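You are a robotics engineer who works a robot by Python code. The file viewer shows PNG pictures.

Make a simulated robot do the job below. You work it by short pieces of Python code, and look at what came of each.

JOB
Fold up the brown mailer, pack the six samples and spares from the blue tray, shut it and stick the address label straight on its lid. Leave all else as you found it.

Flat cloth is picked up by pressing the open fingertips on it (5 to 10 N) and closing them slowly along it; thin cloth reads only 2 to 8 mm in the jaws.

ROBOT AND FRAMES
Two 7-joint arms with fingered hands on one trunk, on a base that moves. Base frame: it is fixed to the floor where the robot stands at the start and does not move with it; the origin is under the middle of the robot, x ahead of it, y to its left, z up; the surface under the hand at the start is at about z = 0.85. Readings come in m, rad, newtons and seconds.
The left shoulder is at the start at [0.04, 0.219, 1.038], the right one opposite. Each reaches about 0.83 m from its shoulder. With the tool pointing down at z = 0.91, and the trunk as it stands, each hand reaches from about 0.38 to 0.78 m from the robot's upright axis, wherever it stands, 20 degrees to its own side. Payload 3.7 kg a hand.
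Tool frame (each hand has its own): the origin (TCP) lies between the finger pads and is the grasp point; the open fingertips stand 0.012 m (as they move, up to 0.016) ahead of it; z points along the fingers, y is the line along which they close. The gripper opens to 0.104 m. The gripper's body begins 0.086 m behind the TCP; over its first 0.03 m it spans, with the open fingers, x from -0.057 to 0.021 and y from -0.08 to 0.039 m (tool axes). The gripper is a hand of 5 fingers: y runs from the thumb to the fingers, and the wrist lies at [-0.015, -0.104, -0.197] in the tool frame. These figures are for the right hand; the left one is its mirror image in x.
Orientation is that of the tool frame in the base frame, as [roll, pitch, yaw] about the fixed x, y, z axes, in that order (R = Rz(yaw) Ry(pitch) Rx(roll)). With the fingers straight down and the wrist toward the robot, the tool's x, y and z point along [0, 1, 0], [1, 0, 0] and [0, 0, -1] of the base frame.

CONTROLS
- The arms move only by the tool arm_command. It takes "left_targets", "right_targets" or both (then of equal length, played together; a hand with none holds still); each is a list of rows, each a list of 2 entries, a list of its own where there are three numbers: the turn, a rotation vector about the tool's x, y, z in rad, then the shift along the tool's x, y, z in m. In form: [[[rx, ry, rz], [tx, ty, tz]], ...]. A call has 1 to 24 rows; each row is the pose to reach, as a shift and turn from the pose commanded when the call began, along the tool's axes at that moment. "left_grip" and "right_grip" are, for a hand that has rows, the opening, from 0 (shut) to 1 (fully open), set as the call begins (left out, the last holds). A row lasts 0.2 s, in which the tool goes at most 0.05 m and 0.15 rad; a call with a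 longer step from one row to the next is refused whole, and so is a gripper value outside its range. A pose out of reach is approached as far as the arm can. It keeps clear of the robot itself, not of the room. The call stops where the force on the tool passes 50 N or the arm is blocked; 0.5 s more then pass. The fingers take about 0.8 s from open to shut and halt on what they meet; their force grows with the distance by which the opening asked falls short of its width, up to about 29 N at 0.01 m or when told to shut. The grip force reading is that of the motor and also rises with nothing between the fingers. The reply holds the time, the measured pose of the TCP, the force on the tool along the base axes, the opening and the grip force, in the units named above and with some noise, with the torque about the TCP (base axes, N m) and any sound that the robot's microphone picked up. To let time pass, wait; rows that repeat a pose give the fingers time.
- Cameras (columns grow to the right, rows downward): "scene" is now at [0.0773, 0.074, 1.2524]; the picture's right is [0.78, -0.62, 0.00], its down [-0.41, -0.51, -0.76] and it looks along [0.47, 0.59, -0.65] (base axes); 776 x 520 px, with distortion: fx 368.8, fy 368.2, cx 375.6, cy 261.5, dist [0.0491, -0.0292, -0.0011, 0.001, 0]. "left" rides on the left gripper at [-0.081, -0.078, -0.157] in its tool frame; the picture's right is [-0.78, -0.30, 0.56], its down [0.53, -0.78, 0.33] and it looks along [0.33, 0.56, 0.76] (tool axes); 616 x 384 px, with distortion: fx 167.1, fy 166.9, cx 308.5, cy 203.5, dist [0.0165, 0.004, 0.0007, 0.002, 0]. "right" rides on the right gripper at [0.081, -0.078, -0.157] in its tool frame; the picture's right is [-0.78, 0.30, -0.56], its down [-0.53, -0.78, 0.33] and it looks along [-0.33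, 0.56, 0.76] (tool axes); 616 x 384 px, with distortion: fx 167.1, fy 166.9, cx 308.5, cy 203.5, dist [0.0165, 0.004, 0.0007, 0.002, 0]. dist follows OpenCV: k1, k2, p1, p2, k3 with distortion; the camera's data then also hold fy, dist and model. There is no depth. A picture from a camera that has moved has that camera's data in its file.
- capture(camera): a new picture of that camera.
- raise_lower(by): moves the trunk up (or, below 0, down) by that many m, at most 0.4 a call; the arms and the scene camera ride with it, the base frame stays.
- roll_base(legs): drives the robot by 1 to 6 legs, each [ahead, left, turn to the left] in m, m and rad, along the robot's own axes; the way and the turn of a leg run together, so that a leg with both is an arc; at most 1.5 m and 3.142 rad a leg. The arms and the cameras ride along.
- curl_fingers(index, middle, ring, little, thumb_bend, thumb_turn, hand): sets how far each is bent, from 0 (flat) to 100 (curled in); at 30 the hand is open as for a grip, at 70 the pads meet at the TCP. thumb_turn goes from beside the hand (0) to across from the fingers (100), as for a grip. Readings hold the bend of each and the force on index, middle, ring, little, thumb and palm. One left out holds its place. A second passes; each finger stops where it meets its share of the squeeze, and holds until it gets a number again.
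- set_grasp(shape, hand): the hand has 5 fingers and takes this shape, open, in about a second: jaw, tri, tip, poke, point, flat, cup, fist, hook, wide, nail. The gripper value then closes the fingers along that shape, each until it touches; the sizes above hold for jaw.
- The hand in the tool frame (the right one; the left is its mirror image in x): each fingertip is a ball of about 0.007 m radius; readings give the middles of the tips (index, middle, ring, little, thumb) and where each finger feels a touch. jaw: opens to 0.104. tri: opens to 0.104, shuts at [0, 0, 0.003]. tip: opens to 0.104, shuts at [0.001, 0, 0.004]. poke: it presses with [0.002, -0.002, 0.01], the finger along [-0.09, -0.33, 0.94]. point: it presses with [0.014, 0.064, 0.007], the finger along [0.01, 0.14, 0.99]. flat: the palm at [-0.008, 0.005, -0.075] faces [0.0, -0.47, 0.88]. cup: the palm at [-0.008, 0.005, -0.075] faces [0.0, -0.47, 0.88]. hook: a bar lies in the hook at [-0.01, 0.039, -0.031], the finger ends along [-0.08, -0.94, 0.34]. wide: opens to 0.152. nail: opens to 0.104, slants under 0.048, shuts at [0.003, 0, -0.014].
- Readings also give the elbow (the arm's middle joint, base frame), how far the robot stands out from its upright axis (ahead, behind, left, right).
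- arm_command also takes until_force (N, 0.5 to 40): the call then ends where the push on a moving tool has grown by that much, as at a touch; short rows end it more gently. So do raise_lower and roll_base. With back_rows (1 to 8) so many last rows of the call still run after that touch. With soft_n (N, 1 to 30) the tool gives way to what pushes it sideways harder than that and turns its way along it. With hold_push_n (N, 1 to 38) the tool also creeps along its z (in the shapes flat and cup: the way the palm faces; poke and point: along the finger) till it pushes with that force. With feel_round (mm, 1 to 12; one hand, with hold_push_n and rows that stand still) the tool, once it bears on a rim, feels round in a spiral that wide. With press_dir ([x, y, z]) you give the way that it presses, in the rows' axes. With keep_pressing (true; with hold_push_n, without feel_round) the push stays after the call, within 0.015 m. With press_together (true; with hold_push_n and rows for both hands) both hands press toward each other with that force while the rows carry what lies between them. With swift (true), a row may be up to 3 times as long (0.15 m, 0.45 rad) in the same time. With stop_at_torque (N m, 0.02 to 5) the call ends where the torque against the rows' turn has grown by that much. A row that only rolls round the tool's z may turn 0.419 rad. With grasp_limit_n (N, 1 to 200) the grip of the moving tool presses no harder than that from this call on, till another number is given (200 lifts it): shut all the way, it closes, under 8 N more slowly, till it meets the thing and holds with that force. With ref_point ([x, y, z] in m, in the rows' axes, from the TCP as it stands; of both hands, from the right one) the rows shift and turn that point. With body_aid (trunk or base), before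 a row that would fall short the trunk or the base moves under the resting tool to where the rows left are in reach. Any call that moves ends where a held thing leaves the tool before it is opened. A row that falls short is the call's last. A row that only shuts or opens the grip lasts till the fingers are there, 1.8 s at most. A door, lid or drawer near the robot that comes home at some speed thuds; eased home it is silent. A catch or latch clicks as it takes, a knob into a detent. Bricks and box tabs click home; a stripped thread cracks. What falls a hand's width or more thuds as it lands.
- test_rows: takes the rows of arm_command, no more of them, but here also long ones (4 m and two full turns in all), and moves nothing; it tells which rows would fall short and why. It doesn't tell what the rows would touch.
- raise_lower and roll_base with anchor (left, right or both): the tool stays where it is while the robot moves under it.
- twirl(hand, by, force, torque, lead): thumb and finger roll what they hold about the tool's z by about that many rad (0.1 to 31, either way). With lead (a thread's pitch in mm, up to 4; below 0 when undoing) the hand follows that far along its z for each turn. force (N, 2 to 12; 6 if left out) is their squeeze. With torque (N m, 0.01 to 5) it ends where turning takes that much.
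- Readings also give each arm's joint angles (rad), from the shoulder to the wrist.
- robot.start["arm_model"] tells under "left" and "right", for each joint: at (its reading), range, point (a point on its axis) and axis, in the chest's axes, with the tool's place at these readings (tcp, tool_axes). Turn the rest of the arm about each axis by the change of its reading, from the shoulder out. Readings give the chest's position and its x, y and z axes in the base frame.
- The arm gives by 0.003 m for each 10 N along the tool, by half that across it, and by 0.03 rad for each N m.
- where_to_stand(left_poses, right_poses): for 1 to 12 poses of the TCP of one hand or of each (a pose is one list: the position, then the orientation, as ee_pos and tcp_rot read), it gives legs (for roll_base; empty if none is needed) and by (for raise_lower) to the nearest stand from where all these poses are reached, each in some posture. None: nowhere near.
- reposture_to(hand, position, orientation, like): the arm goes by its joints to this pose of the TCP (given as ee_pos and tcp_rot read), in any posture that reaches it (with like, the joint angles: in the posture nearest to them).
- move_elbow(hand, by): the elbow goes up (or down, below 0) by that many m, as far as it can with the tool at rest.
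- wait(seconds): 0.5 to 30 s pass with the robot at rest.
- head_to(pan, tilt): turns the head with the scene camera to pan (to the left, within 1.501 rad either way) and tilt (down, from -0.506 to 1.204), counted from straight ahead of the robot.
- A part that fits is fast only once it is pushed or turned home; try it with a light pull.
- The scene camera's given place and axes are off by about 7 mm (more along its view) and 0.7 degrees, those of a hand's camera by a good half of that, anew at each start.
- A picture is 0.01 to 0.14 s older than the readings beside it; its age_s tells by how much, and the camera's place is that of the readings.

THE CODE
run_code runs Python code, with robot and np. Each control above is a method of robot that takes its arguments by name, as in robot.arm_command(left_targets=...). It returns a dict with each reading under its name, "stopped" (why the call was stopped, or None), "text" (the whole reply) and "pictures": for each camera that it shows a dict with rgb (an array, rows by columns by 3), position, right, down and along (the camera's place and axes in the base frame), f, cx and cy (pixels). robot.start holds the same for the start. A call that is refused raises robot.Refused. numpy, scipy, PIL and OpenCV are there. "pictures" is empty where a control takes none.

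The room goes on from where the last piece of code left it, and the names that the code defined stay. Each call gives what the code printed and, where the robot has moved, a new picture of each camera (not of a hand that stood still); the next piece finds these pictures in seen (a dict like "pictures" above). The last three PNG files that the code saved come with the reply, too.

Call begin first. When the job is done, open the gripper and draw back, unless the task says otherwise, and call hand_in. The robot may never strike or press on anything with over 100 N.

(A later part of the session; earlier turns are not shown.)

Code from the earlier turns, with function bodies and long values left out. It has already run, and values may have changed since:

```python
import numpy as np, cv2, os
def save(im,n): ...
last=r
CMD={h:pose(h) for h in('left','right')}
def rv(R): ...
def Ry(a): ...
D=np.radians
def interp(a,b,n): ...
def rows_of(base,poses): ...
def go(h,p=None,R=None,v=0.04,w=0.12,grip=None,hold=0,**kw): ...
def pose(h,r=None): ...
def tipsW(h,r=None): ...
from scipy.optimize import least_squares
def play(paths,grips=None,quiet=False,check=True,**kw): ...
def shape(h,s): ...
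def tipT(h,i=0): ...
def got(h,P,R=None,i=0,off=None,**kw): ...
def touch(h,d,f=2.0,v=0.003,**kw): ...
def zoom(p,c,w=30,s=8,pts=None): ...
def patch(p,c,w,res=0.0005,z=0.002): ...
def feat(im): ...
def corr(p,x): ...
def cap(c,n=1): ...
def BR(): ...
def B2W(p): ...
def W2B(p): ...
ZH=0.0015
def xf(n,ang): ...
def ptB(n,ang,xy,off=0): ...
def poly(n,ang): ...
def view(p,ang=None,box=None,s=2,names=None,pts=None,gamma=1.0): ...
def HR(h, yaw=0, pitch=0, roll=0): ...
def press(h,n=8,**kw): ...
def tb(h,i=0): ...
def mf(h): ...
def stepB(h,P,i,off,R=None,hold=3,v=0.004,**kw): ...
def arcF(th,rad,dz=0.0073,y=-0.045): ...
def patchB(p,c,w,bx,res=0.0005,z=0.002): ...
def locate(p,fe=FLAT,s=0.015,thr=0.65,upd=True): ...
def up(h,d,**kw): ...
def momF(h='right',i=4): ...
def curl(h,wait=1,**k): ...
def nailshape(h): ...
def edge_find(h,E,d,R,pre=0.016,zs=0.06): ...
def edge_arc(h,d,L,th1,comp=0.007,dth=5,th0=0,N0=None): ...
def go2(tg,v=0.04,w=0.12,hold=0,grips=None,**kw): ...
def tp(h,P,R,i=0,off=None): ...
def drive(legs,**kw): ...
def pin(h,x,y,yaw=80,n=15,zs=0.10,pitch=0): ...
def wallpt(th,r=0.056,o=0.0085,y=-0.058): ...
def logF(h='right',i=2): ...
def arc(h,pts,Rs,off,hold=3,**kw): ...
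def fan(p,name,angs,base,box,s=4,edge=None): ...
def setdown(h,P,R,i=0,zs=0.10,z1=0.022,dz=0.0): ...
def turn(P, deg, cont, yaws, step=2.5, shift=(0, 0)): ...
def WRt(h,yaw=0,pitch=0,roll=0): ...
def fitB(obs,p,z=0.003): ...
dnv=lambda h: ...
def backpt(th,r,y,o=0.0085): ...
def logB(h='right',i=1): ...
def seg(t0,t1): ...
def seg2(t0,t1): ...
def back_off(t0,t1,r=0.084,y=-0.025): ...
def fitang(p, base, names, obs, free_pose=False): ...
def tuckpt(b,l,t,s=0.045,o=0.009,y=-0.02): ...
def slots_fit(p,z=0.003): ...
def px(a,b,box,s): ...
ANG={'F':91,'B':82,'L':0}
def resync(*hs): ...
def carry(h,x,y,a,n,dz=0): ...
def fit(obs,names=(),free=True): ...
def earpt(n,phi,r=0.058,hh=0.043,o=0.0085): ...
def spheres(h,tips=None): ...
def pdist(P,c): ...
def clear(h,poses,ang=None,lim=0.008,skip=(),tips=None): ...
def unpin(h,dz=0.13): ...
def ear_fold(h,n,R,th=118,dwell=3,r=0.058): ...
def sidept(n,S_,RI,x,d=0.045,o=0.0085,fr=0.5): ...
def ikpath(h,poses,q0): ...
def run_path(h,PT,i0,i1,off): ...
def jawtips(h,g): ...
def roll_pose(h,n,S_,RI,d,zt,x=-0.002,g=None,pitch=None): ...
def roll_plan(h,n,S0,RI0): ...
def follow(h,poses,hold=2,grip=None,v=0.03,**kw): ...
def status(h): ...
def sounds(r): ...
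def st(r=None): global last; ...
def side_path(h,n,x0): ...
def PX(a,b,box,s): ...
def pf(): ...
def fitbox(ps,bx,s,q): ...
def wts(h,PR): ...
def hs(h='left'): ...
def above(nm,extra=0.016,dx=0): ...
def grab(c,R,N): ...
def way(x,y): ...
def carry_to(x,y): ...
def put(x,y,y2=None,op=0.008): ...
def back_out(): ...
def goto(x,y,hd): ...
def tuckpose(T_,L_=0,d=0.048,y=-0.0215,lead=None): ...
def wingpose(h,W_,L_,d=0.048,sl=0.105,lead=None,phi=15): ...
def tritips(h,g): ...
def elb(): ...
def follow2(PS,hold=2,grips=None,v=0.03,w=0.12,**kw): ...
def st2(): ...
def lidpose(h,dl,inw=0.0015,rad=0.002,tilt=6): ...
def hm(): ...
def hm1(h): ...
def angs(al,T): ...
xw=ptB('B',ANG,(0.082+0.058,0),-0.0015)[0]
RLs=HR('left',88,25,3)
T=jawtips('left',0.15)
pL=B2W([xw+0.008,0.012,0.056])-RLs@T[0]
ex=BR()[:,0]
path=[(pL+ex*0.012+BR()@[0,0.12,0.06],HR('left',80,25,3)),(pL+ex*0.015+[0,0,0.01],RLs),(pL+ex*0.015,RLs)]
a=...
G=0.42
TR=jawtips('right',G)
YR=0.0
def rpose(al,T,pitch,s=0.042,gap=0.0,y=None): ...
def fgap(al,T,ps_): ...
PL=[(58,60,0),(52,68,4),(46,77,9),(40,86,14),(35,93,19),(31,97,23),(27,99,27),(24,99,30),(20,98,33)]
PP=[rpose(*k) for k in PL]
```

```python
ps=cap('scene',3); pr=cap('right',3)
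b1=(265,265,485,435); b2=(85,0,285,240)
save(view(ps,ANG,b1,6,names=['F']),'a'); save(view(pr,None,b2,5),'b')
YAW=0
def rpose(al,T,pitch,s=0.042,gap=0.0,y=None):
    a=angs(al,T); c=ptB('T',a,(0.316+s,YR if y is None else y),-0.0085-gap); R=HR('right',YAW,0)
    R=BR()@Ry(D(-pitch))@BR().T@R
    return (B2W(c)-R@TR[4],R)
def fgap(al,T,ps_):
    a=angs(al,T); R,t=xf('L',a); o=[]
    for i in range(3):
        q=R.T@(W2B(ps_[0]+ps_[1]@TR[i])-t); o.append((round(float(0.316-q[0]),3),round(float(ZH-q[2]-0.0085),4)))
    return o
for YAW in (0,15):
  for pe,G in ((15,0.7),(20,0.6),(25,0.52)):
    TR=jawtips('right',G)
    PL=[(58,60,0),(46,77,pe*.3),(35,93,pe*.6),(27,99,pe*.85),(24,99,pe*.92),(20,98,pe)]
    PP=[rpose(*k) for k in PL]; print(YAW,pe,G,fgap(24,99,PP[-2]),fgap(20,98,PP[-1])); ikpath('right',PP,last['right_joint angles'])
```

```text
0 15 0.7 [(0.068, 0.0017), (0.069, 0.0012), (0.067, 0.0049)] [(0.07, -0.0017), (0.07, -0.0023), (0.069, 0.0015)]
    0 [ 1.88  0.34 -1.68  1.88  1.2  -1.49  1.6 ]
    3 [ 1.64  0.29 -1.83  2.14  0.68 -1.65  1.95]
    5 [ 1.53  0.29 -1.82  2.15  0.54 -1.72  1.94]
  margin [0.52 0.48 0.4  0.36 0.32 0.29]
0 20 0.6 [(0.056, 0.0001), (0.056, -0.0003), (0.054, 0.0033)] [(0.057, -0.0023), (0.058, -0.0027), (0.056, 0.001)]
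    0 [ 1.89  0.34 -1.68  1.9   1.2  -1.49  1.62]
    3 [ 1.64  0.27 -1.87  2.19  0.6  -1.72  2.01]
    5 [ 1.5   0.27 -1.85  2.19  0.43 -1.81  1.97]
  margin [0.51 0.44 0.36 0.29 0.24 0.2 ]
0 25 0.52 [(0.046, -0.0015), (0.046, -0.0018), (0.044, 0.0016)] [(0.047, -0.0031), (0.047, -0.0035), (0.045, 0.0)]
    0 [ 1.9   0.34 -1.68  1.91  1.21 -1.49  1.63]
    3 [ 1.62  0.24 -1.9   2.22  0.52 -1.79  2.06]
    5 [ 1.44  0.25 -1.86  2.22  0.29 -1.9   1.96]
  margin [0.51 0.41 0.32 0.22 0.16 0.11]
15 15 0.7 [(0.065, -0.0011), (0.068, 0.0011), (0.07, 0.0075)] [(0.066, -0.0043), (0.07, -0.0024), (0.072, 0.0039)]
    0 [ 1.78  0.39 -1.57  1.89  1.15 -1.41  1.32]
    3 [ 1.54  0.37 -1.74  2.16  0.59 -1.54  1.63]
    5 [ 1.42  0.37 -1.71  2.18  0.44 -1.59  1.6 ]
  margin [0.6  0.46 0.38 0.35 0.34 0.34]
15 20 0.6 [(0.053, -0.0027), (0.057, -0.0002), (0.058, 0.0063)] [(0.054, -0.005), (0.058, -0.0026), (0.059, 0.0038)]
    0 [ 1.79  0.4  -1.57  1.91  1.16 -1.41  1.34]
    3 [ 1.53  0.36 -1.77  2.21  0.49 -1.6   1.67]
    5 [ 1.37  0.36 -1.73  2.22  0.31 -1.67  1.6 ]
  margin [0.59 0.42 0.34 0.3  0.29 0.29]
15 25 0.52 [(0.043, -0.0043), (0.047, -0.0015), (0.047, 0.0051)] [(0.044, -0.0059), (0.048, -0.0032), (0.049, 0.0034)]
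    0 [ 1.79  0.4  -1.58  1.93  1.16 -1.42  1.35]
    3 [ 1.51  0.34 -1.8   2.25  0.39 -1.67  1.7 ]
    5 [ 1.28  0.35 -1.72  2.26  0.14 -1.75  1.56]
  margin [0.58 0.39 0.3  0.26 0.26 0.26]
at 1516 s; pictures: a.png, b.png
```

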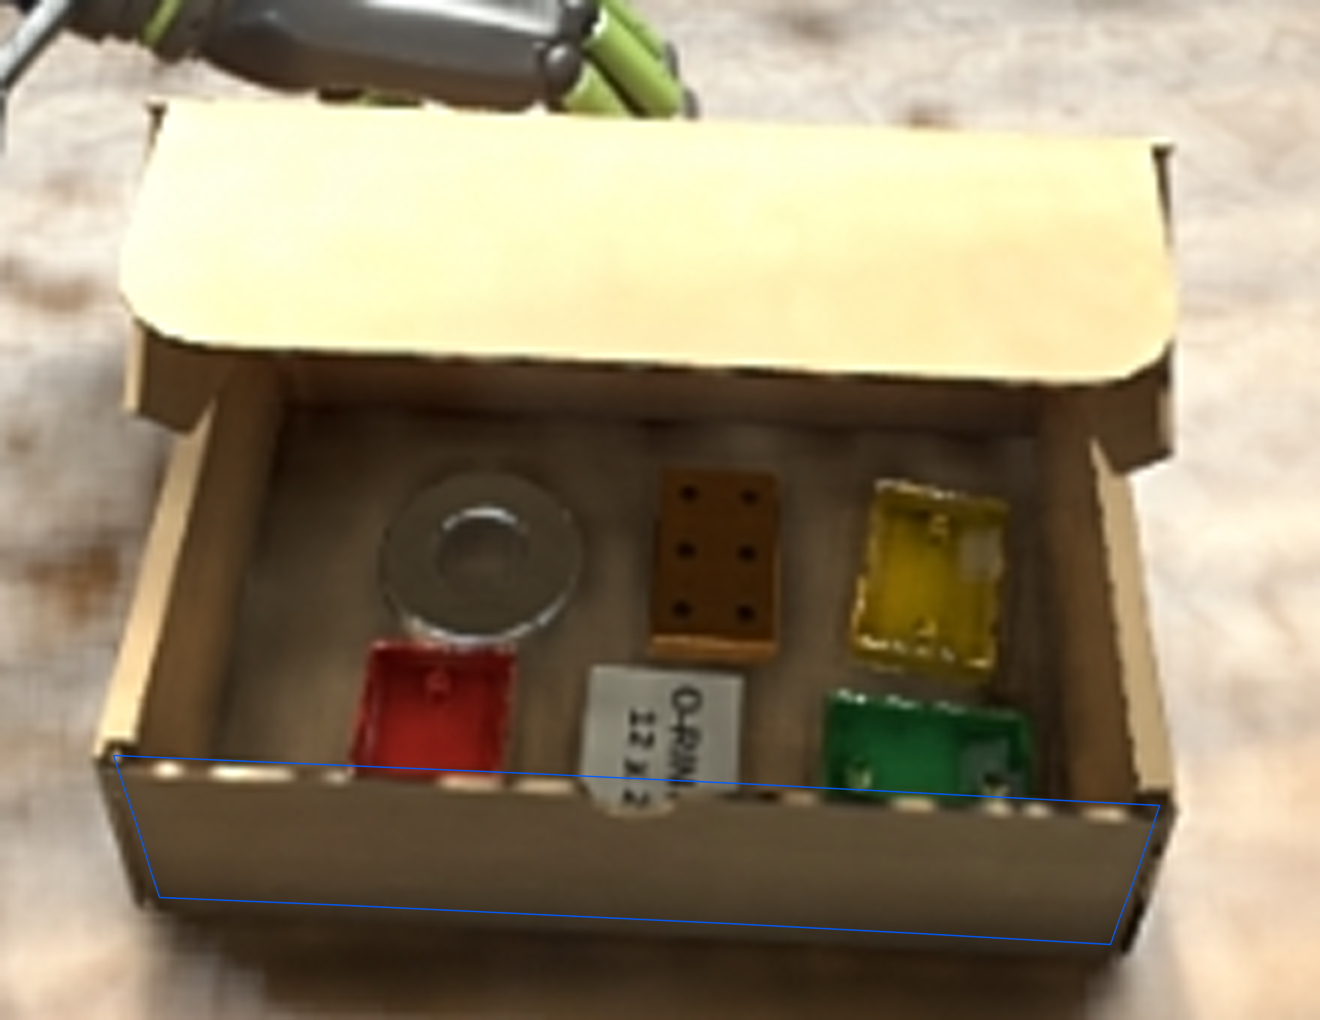

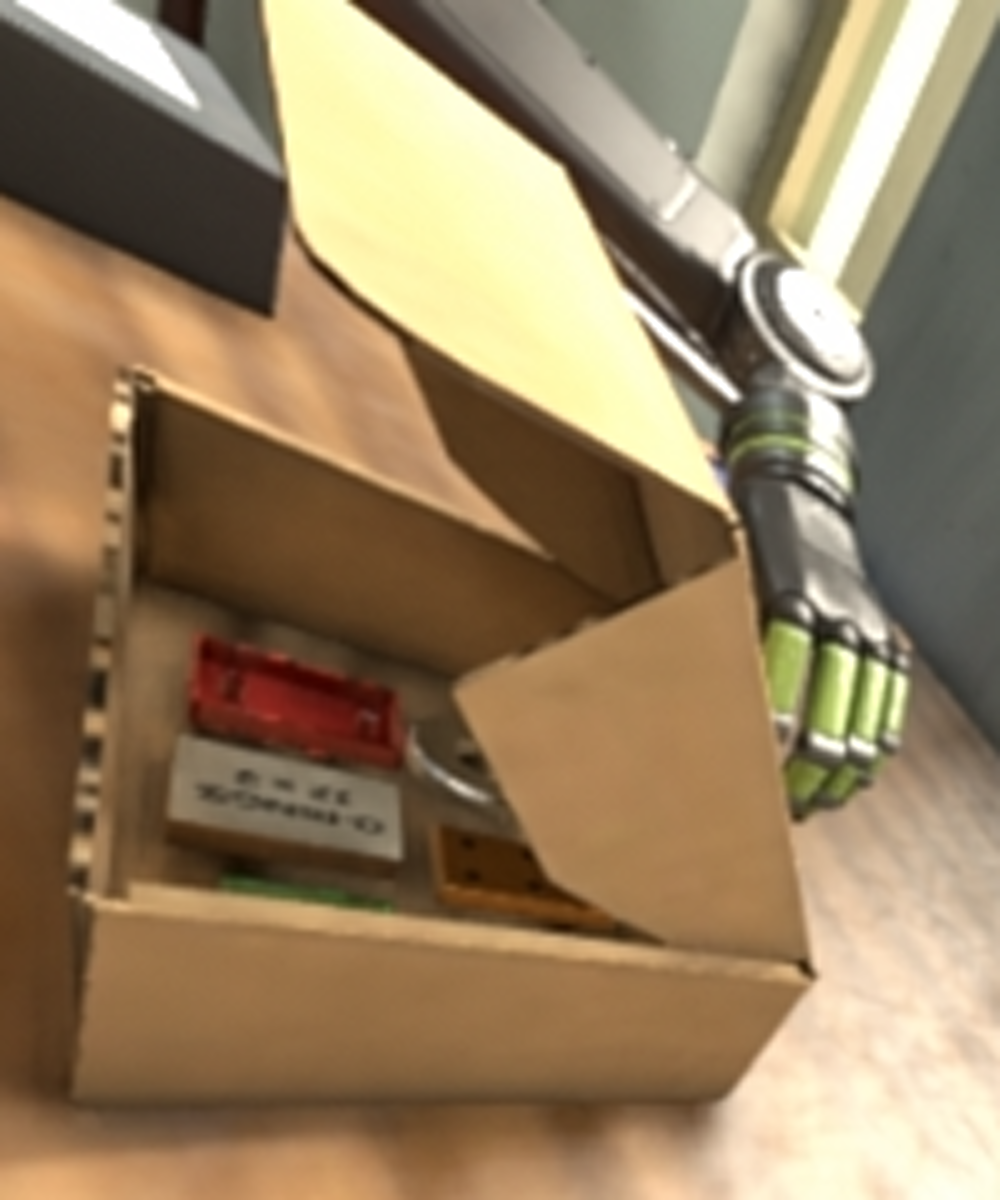

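```python
obs=[(ps,'F',(-0.082,0.1225),PX(152,905,b1,6)),(ps,'F',(-0.082,-0.1225),PX(1120,952,b1,6)),
(ps,'F',(-0.158,0.1225),PX(108,765,b1,6)),(ps,'F',(-0.158,-0.1225),PX(1163,817,b1,6)),
(ps,'T',(0.316,0.109),PX(168,103,b1,6)),(ps,'T',(0.316,-0.109),PX(1152,146,b1,6)),
(ps,'Wl',(0.284,0.18),PX(130,410,b1,6)),(ps,'Wr',(0.284,-0.18),PX(1172,452,b1,6)),
(pr,'Wr',(0.284,-0.18),PX(455,688,b2,5)),(pr,'T',(0.316,-0.109),PX(730,515,b2,5)),
(pr,'Sr',(-0.082,-0.1245),PX(76,1098,b2,5)),(pr,'Sr',(0.082,-0.1245),PX(718,1098,b2,5)),(pr,'L',(0.157,-0.114),PX(808,962,b2,5))]
fit(obs,['F','B','L','Wl','Wr'])
HG=ptB('L',ANG,(0.157,0)); print('hinge',HG,'front top',ptB('F',ANG,(-0.158,0),0.0015), 'left idx',tb('left',0))
YAW=0; G=0.6; TR=jawtips('right',G); YR=0.004
shape('right','jaw'); go('right',grip=G,hold=4,grasp_limit_n=200,quiet=True); print(last['right_fingertips'])
s0=rpose(58,60,0,gap=0.025)
a=CMD['right']
path=[(a[0]+[0,0,0.07],a[1]),(B2W([0.0,-0.13,0.27]),HR('right',25,10)),s0]
PP=[]
for b in path: PP+=interp(a,b,6); a=b
clear('right',PP,ANG,lim=0.015)
follow('right',path); st2(); elb(); print(last['right_joint angles'])
```

```text
pose -0.0410 -0.0958 -13.95 {'F': 87.1, 'B': 87.5, 'L': 34.8, 'Wl': 85.6, 'Wr': 85.4} [ 0.8  0.5 -1.4  0.7  0.5  0.1 -0.3  0.1  1.2 -0.2 -1.  -0.6 -0.   0.1 -0.4  0.9 -0.4  0.7  0.6 -1.3 -0.2  0.8  1.7 -0.1  0.5 -0.5]
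hinge [0.0853 0.     0.0764] front top [-0.0844  0.      0.0775] left idx [0.0946 0.0123 0.056 ]
[[0.0064, 0.0385, 0.0043], [-0.0111, 0.0382, 0.0053], [-0.0271, 0.0391, 0.001], [-0.0428, 0.0405, -0.0114], [0.0002, -0.039, 0.0031]]
clear right {}
L idx [0.096 0.011 0.057] th [0.101 0.04  0.044] F [ 0.3 -0.1  0.1] [0.1, 0.0, 0.0, 0.0, 0.0, 0.0] g 0.0164
R idx [0.035 0.01  0.241] th [-0.042  0.004  0.242] F [ 0.1  0.2 -0.2] [0.0, 0.1, 0.0, 0.1, 0.1, 0.0] g 0.0621

elbows {'left': array([-0.123,  0.234,  0.228]), 'right': array([-0.226, -0.358,  0.373])} [-0.498  0.007  0.351]
[1.618, 0.318, -1.311, 1.897, 1.033, -1.806, 1.471]
at 1524 s; pictures: scene, right
```

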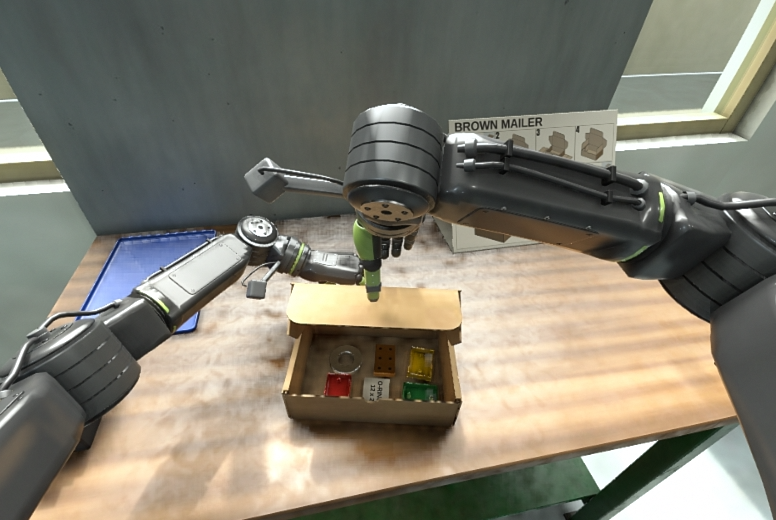

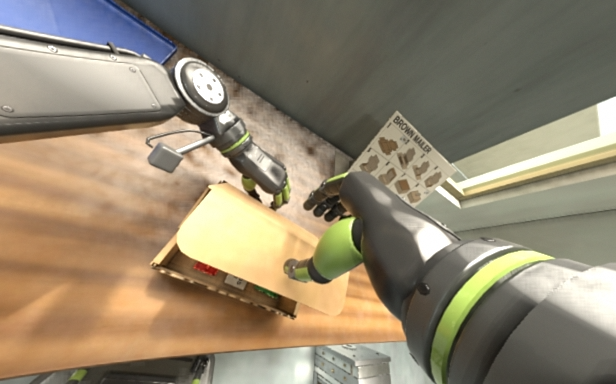

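```python
resync('right')
PL=[(58,60,0),(52,68,3),(46,77,6),(40,86,9),(35,93,12),(31,97,15),(27,99,17),(24,99,18.5),(20,98,20)]
PP=[rpose(*k) for k in PL]
print(robot.test_rows(right_targets=rows_of(CMD['right'],PP))['text'])
def rep():
    st2(); th=tb('right',4)
    def f(x): return (ptB('T',angs(x[0],x[1]),(0.316+0.042,th[1]),-0.0085)-th)[[0,2]]
    print('alpha,T from thumb',least_squares(f,[40,85]).x.round(1),'hm',hm1('right'),'thT',tipT('right',4))
for k in range(4):
    follow('right',[PP[k]],hold=2,v=0.008); print(PL[k]); rep()
```

```text
every row is in reach
right fingertips at the last pose, as now bent (base frame): [[0.463, 0.25, 0.967], [0.466, 0.233, 0.967], [0.468, 0.217, 0.97], [0.467, 0.201, 0.982], [0.392, 0.233, 0.942]]
(58, 60, 0)
L idx [0.095 0.011 0.056] th [0.101 0.04  0.044] F [ 0.8 -0.3 -0.6] [0.7, 0.1, 0.0, 0.1, 0.0, 0.0] g 0.0161
R idx [0.036 0.011 0.218] th [-0.042  0.005  0.22 ] F [-0.2  0.1  0.4] [0.1, 0.1, 0.0, 0.0, 1.1, 0.1] g 0.0629

alpha,T from thumb [57.3 55.8] hm 0.06 thT [ 0.0005 -0.0396  0.0026]
(52, 68, 3)
L idx [0.095 0.012 0.056] th [0.101 0.04  0.045] F [0.  0.3 0.1] [0.2, 0.1, 0.0, 0.1, 0.1, 0.1] g 0.0171
R idx [0.022 0.011 0.203] th [-0.056  0.004  0.2  ] F [0.1 0.1 1.6] [0.0, 0.0, 0.1, 0.0, 1.6, 0.0] g 0.0625

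alpha,T from thumb [51.9 65. ] hm 0.29 thT [-0.0003 -0.0391  0.0033]
(46, 77, 6)
L idx [0.095 0.012 0.056] th [0.101 0.04  0.044] F [-0.   0.3 -0. ] [0.2, 0.0, 0.0, 0.0, 0.0, 0.0] g 0.017
R idx [0.011 0.01  0.185] th [-0.067  0.003  0.178] F [-0.6 -0.4  2.2] [0.0, 0.1, 0.0, 0.0, 2.3, 0.1] g 0.0621

alpha,T from thumb [45.4 73. ] hm 0.27 thT [-0.0006 -0.0399  0.0029]
(40, 86, 9)
L idx [0.095 0.011 0.056] th [0.101 0.04  0.045] F [ 0.8  0.1 -0.2] [0.3, 0.0, 0.1, 0.0, 0.0, 0.1] g 0.017
R idx [0.003 0.012 0.167] th [-0.075  0.005  0.156] F [-2.1 -0.4  2.3] [0.1, 0.0, 0.0, 0.0, 2.8, 0.0] g 0.0618

alpha,T from thumb [39.4 80.4] hm 0.21 thT [-0.0006 -0.0399  0.0029]
at 1530 s; pictures: scene, right
```

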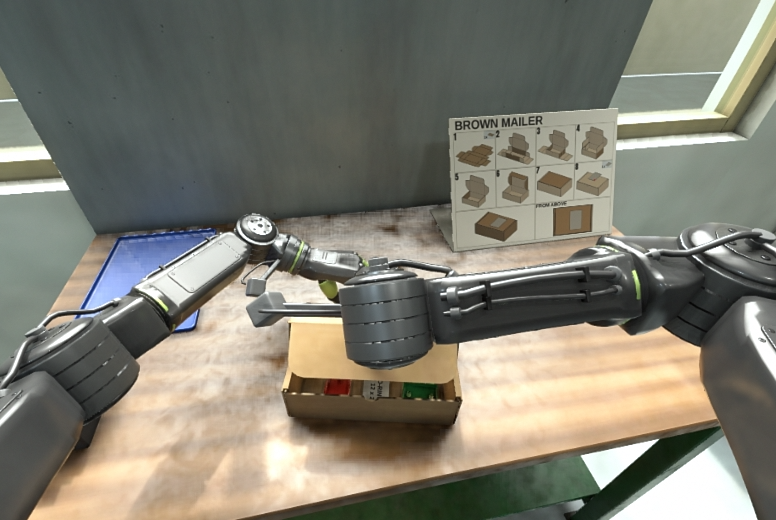

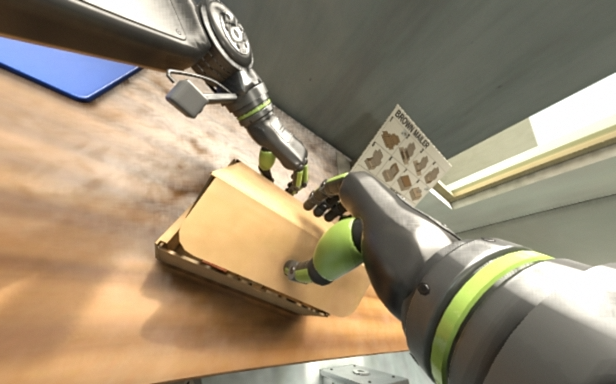

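```python
pr=cap('right',3); pl=cap('left',3); ps=cap('scene',3)
b2=(140,145,370,325)
save(view(pr,angs(39.4,80.4),b2,5,names=['F','L','T']),'a'); save(view(pl,angs(39.4,80.4),None,2,names=['F','L','T','Wl','Sl']),'b'); save(view(ps,angs(39.4,80.4),b1,6,names=['F','L','T']),'c')
print(W2B(CMD['right'][0]),W2B(pose('right')[0]),np.degrees(rv(pose('right')[1]@CMD['right'][1].T)))
```

```text
[-0.0334  0.004   0.1628] [-0.0359  0.0054  0.1651] [0.1034 0.1803 0.2316]
at 1530 s; pictures: a.png, b.png, c.png
```

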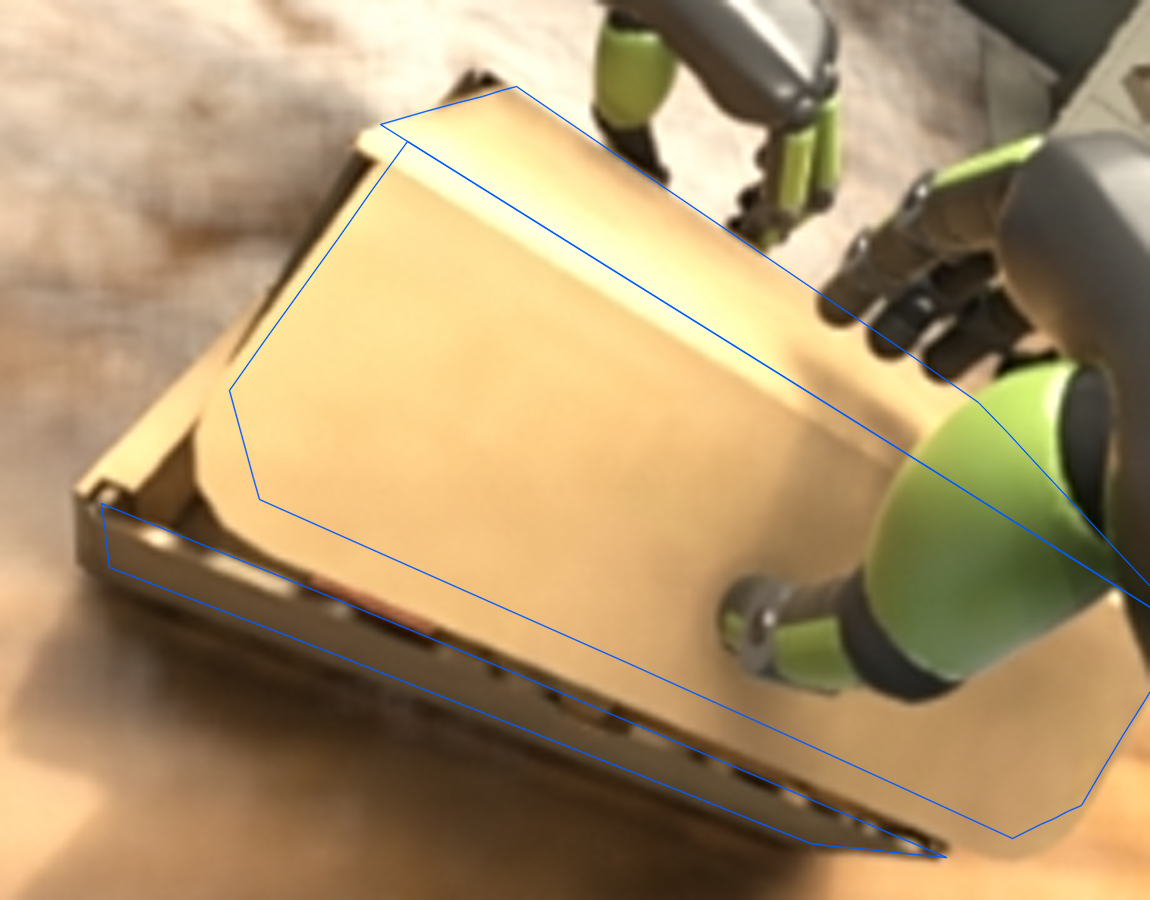

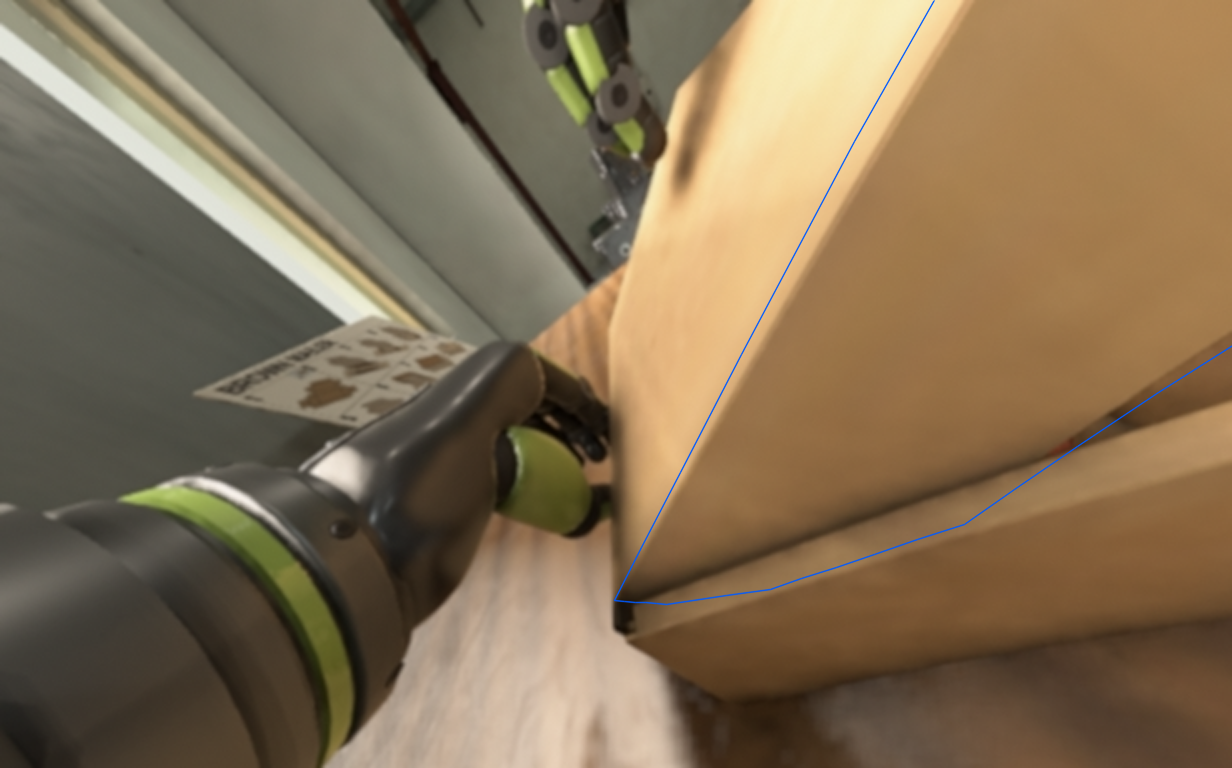

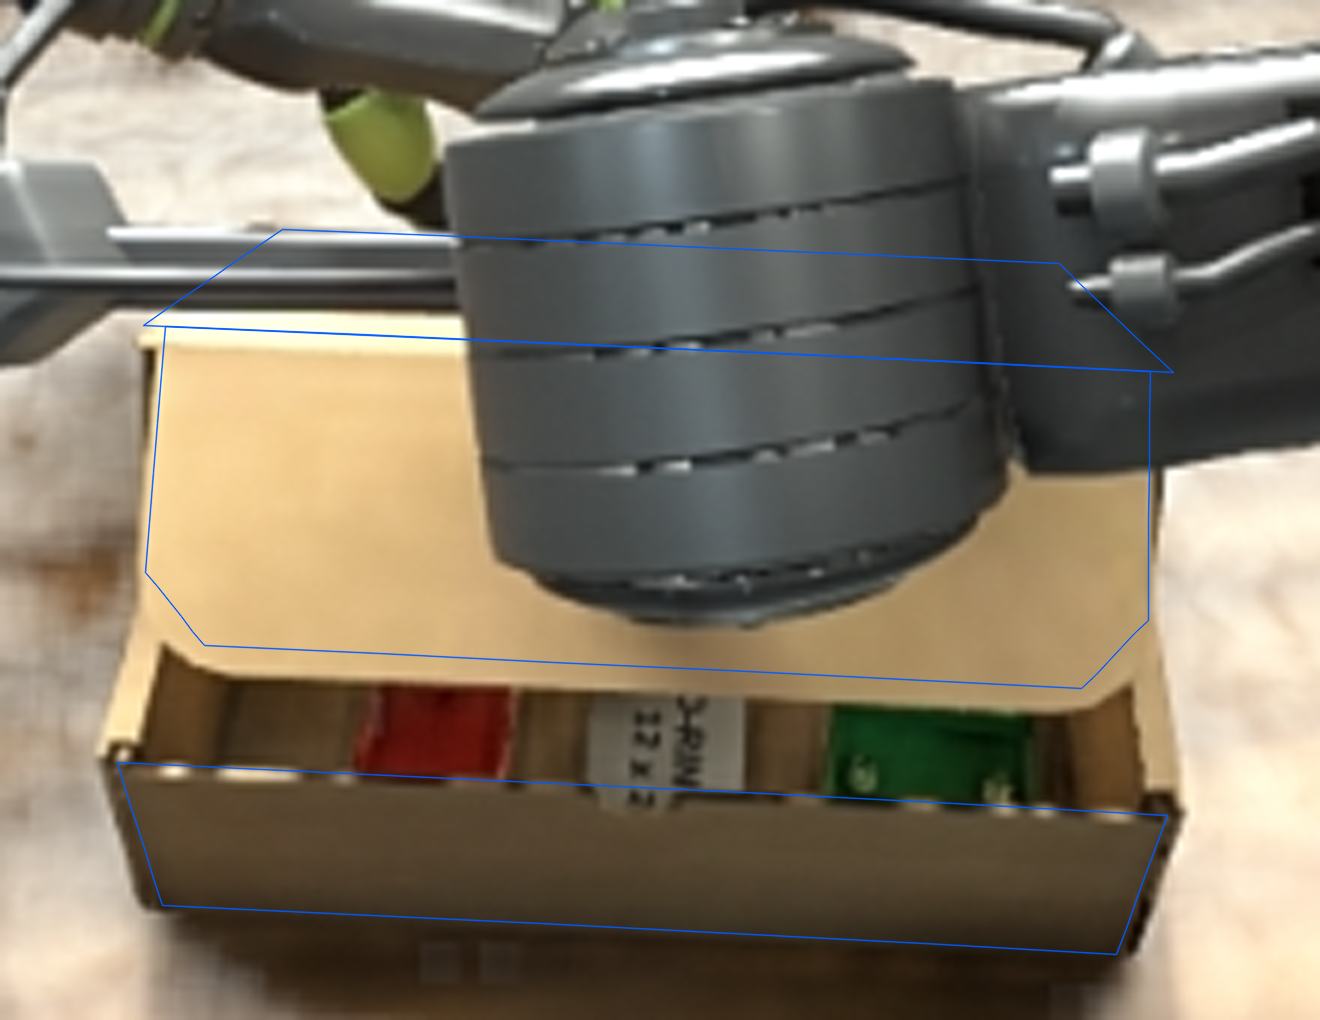

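```python
ANG.update(angs(38,78))
obs=[(ps,'F',(-0.082,0.1225),PX(155,905,b1,6)),(ps,'F',(-0.082,-0.1225),PX(1122,952,b1,6)),
(ps,'F',(-0.158,0.1225),PX(112,763,b1,6)),(ps,'F',(-0.158,-0.1225),PX(1168,817,b1,6)),
(ps,'L',(0.316,0.114),PX(138,345,b1,6)),(ps,'T',(0.384,0.092),PX(215,675,b1,6)),(ps,'T',(0.384,-0.092),PX(1075,710,b1,6)),
(pr,'L',(0.316,0.114),PX(358,145,b2,5)),(pr,'F',(-0.158,0.1225),PX(88,505,b2,5)),(pr,'F',(-0.158,-0.1225),PX(942,855,b2,5)),(pr,'T',(0.384,0.092),PX(232,535,b2,5))]
fit(obs,['L','T'])
R_,t_=xf('T',ANG); q=R_.T@(tb('right',4)-t_); print('alpha',180-ANG['B']-ANG['L'],'thumb on tuck: s',q[0]-0.316,'off',q[2]-ZH)
S=q[0]-0.316; OFF=q[2]-ZH
def thumb_to(al,T,pitch,n=2):
    c=B2W(ptB('T',angs(al,T),(0.316+S,YR),OFF)); R=HR('right',0,pitch)
    for k in range(n):
        r=st(robot.wait(seconds=0.5))
        th=tipsW('right')[4]; p0,R0=CMD['right']; err=th-(p0+R0@TR[4])
        follow('right',[(c-err-R@TR[4],R)],hold=3,v=0.005)
    print((al,T),'target',W2B(c).round(4)); st2(); print('hm',hm1('right'))
thumb_to(35,88,11,1); thumb_to(32,96,14,1)
```

```text
pose -0.0411 -0.0944 -13.74 {'L': 54.7, 'T': 72.8} [ 0.4  0.6 -1.5  0.4  0.   0.5 -0.9 -0.3 -0.3  0.4 -1.6 -0.4 -1.1  0.4 -0.  -0.5  0.9 -0.1  0.3  0.2  1.9  1.4]
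alpha 37.86861761612125 thumb on tuck: s 0.03831655534689371 off -0.004893429845408052
(35, 88) target [-0.0719  0.004   0.14  ]
L idx [0.097 0.009 0.058] th [0.101 0.038 0.045] F [ 1.   0.1 -0.2] [1.9, 0.0, 0.0, 0.0, 0.1, 0.0] g 0.0157
R idx [0.004 0.011 0.152] th [-0.073  0.004  0.14 ] F [-3.3 -0.8  2.6] [0.1, 0.0, 0.1, 0.1, 3.6, 0.0] g 0.0604

hm 0.17
(32, 96) target [-0.0707  0.004   0.1284]
L idx [0.097 0.01  0.057] th [0.102 0.039 0.044] F [ 2.4  0.  -0.8] [2.6, 0.0, 0.1, 0.0, 0.0, 0.1] g 0.0162
R idx [0.006 0.01  0.145] th [-0.07   0.003  0.127] F [-4.2 -0.4  2.8] [0.0, 0.1, 0.1, 0.1, 4.7, 0.1] g 0.0648

hm 0.2
at 1534 s; pictures: scene, right
```

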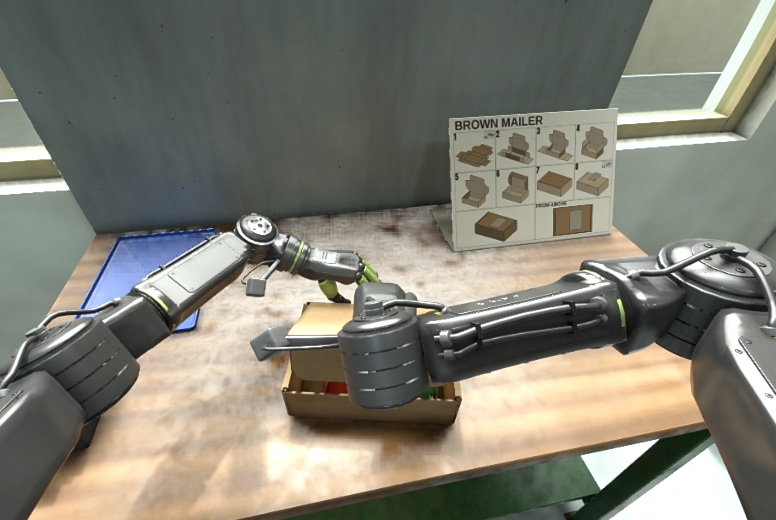

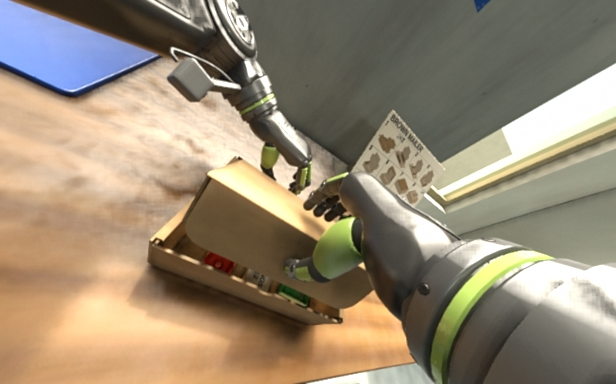

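```python
pr=cap('right',3); ps=cap('scene',3); b2=(135,145,375,335)
save(view(pr,angs(32,96),b2,5,names=['F','L','T']),'a'); save(view(ps,angs(32,96),b1,6,names=['F','L','T']),'c')
```

```text
at 1534 s; pictures: a.png, c.png
```

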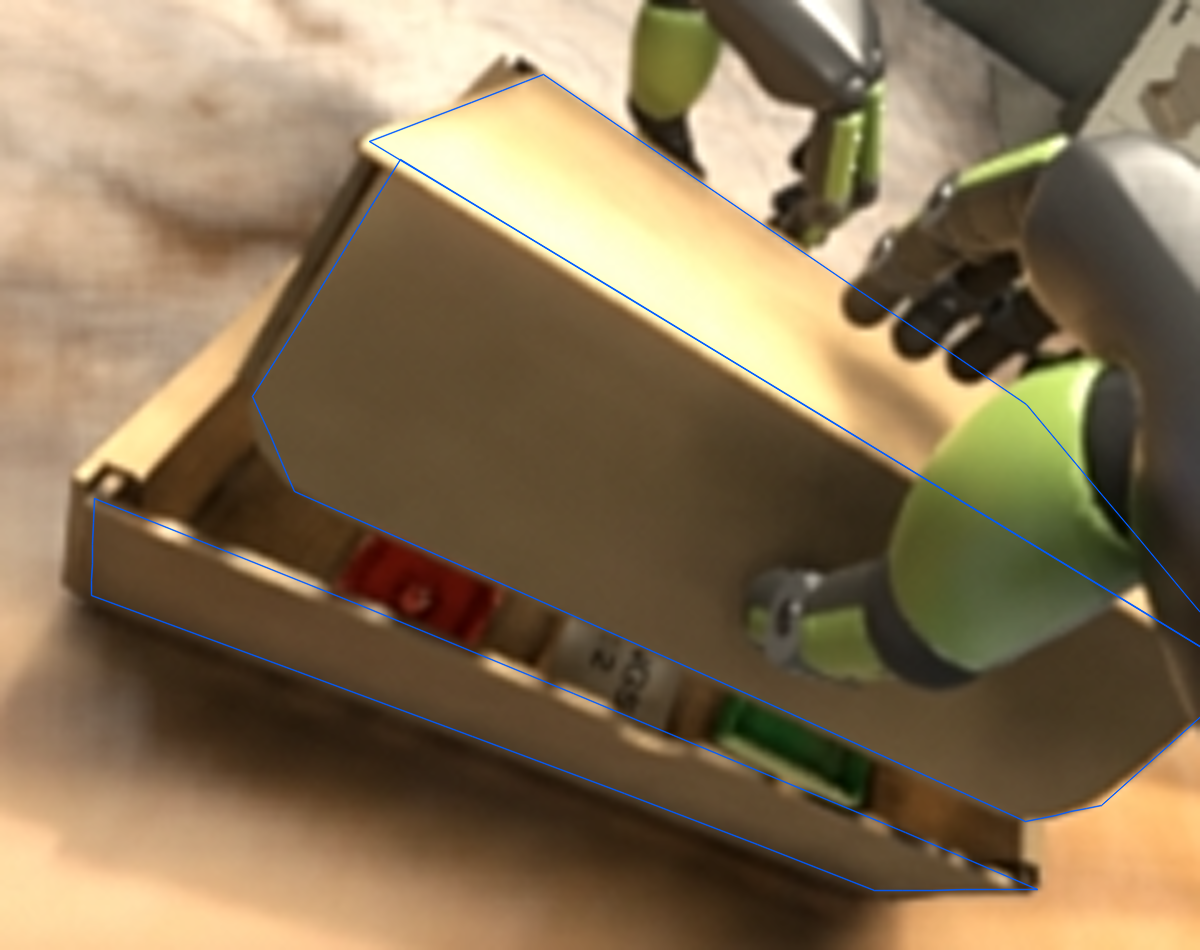

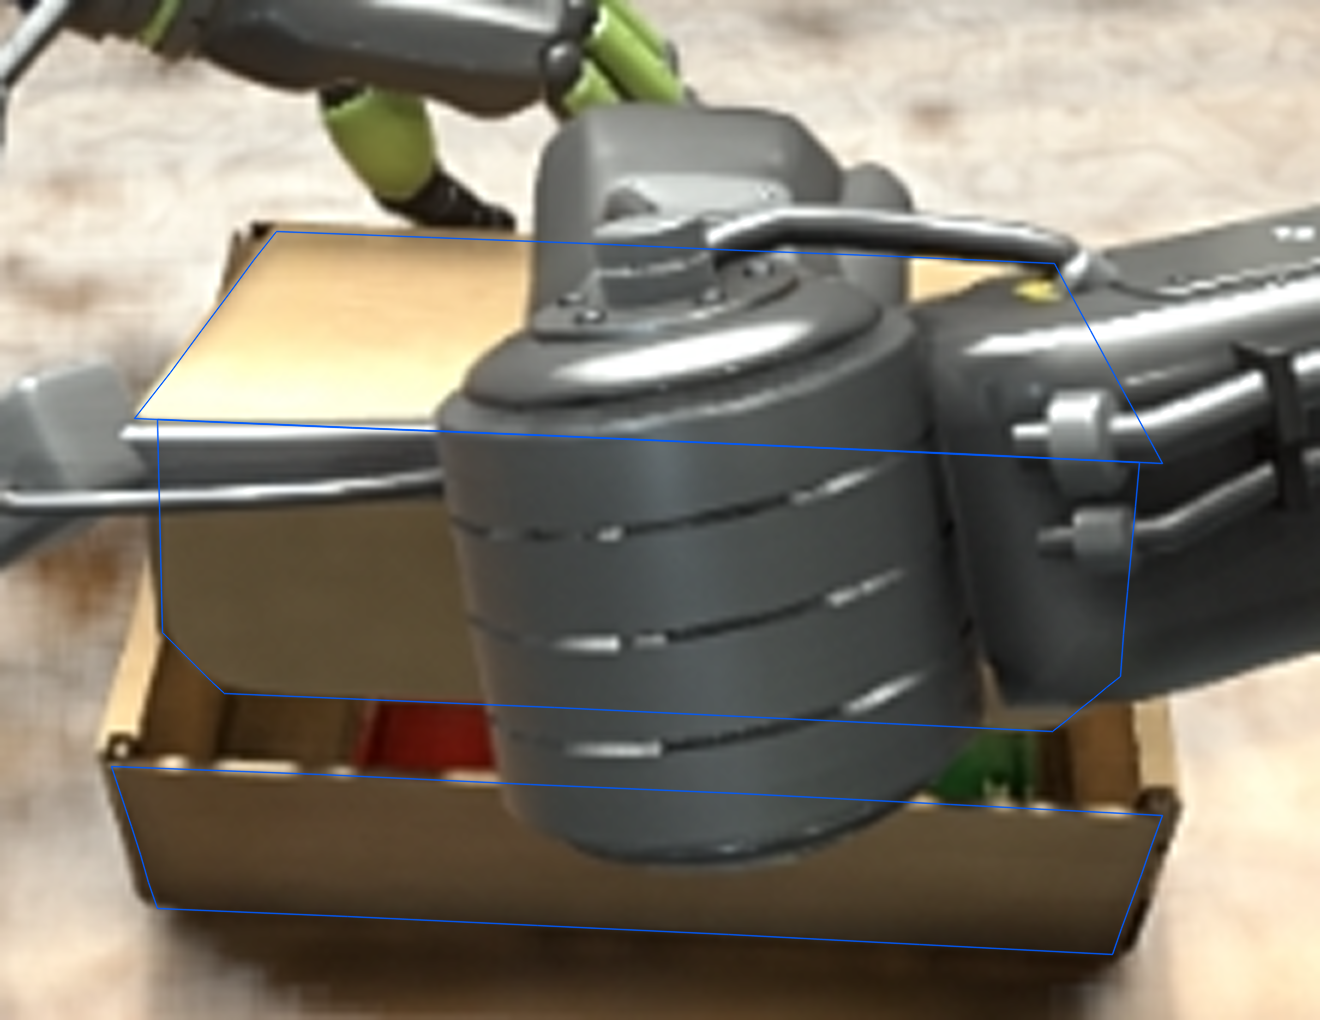

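```python
thumb_to(28,98.5,16,1); thumb_to(25,99,17.5,1); thumb_to(22.5,98.5,18.5,1)
pr=cap('right',3)
save(view(pr,angs(22.5,98.5),b2,5,names=['L']),'a')
```

```text
(28, 98.5) target [-0.0725  0.004   0.1166]
L idx [0.097 0.01  0.057] th [0.101 0.038 0.044] F [1.7 0.1 0.3] [2.6, 0.1, 0.1, 0.0, 0.0, 0.1] g 0.0162
R idx [0.002 0.011 0.136] th [-0.073  0.004  0.116] F [-3.5 -0.4  2.2] [0.0, 0.0, 0.0, 0.0, 3.8, 0.1] g 0.0637

hm 0.18
(25, 99) target [-0.074   0.004   0.1081]
L idx [0.096 0.01  0.057] th [0.101 0.038 0.045] F [ 2.6 -0.1 -0. ] [1.8, 0.0, 0.1, 0.0, 0.1, 0.0] g 0.0162
R idx [0.002 0.011 0.13 ] th [-0.072  0.004  0.108] F [-3.2 -0.3  2. ] [0.0, 0.0, 0.0, 0.0, 3.3, 0.0] g 0.0628

hm 0.22
(22.5, 98.5) target [-0.0756  0.004   0.1013]
L idx [0.096 0.01  0.057] th [0.101 0.039 0.044] F [ 2.6  0.2 -0.6] [2.8, 0.0, 0.0, 0.0, 0.0, 0.0] g 0.0171
R idx [-0.003  0.01   0.126] th [-0.077  0.003  0.103] F [-2.3 -0.3  1.9] [0.0, 0.0, 0.1, 0.1, 2.5, 0.1] g 0.0623

hm 0.22
at 1540 s; pictures: scene, right, a.png
```

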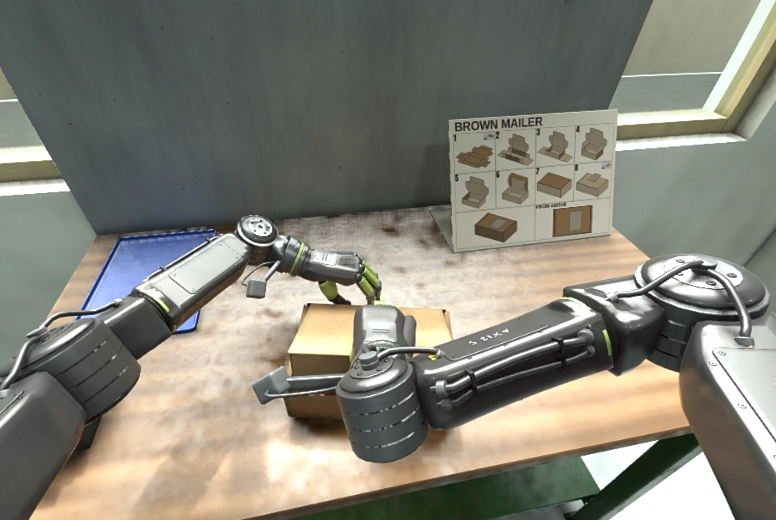

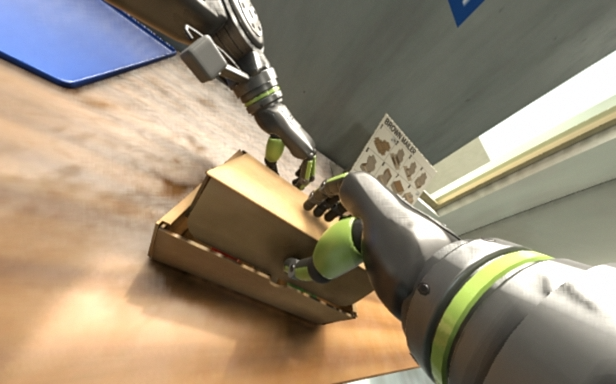

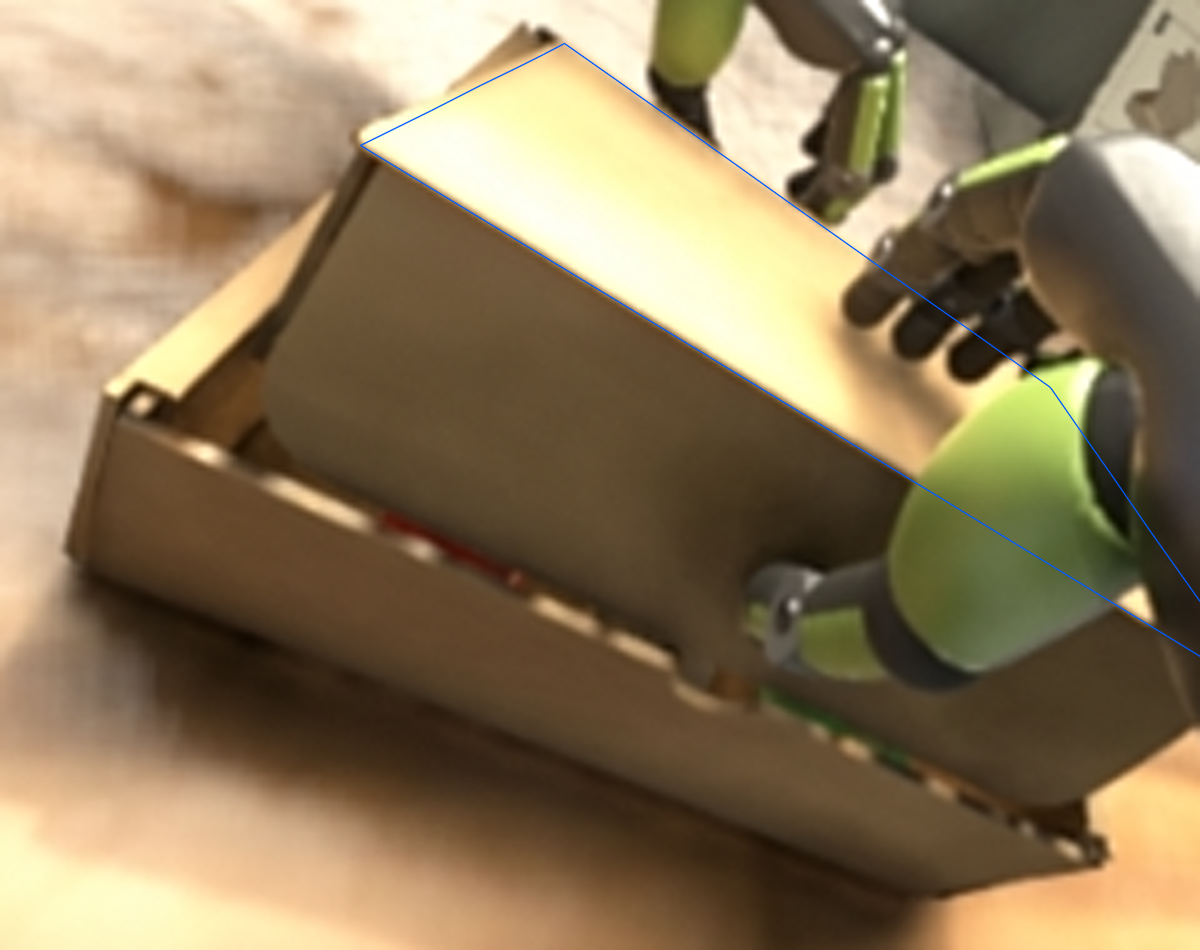

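```python
thumb_to(20.5,98.5,19,1); thumb_to(18.5,98,19,1)
def alpha_f(i=1):
    f=tb('right',i)-HG; r=np.hypot(f[0],f[2]); return round(float(np.degrees(np.arctan2(f[2],-f[0])-np.arcsin(0.0085/r))),1),round(float(r),3)
print(alpha_f())
pr=cap('right',3)
save(view(pr,None,b2,5),'a')
```

```text
(20.5, 98.5) target [-0.0764  0.004   0.0956]
L idx [0.096 0.011 0.056] th [0.101 0.039 0.044] F [ 2.2 -0.3 -0.2] [2.5, 0.0, 0.0, 0.0, 0.0, 0.0] g 0.0171
R idx [-0.004  0.012  0.119] th [-0.078  0.005  0.096] F [-3.2 -0.2  1.6] [0.1, 0.0, 0.0, 0.1, 3.5, 0.0] g 0.0627

hm 0.22
(18.5, 98) target [-0.0773  0.004   0.0901]
L idx [0.095 0.01  0.057] th [0.1   0.038 0.044] F [ 2.2 -0.1  0.1] [2.0, 0.1, 0.1, 0.0, 0.1, 0.0] g 0.0158
R idx [-0.003  0.01   0.114] th [-0.076  0.004  0.091] F [-3.8 -0.4  2.4] [1.0, 1.2, 0.1, 0.0, 3.8, 0.0] g 0.0637

hm 0.2
(17.7, 0.095)
at 1544 s; pictures: scene, right, a.png
```

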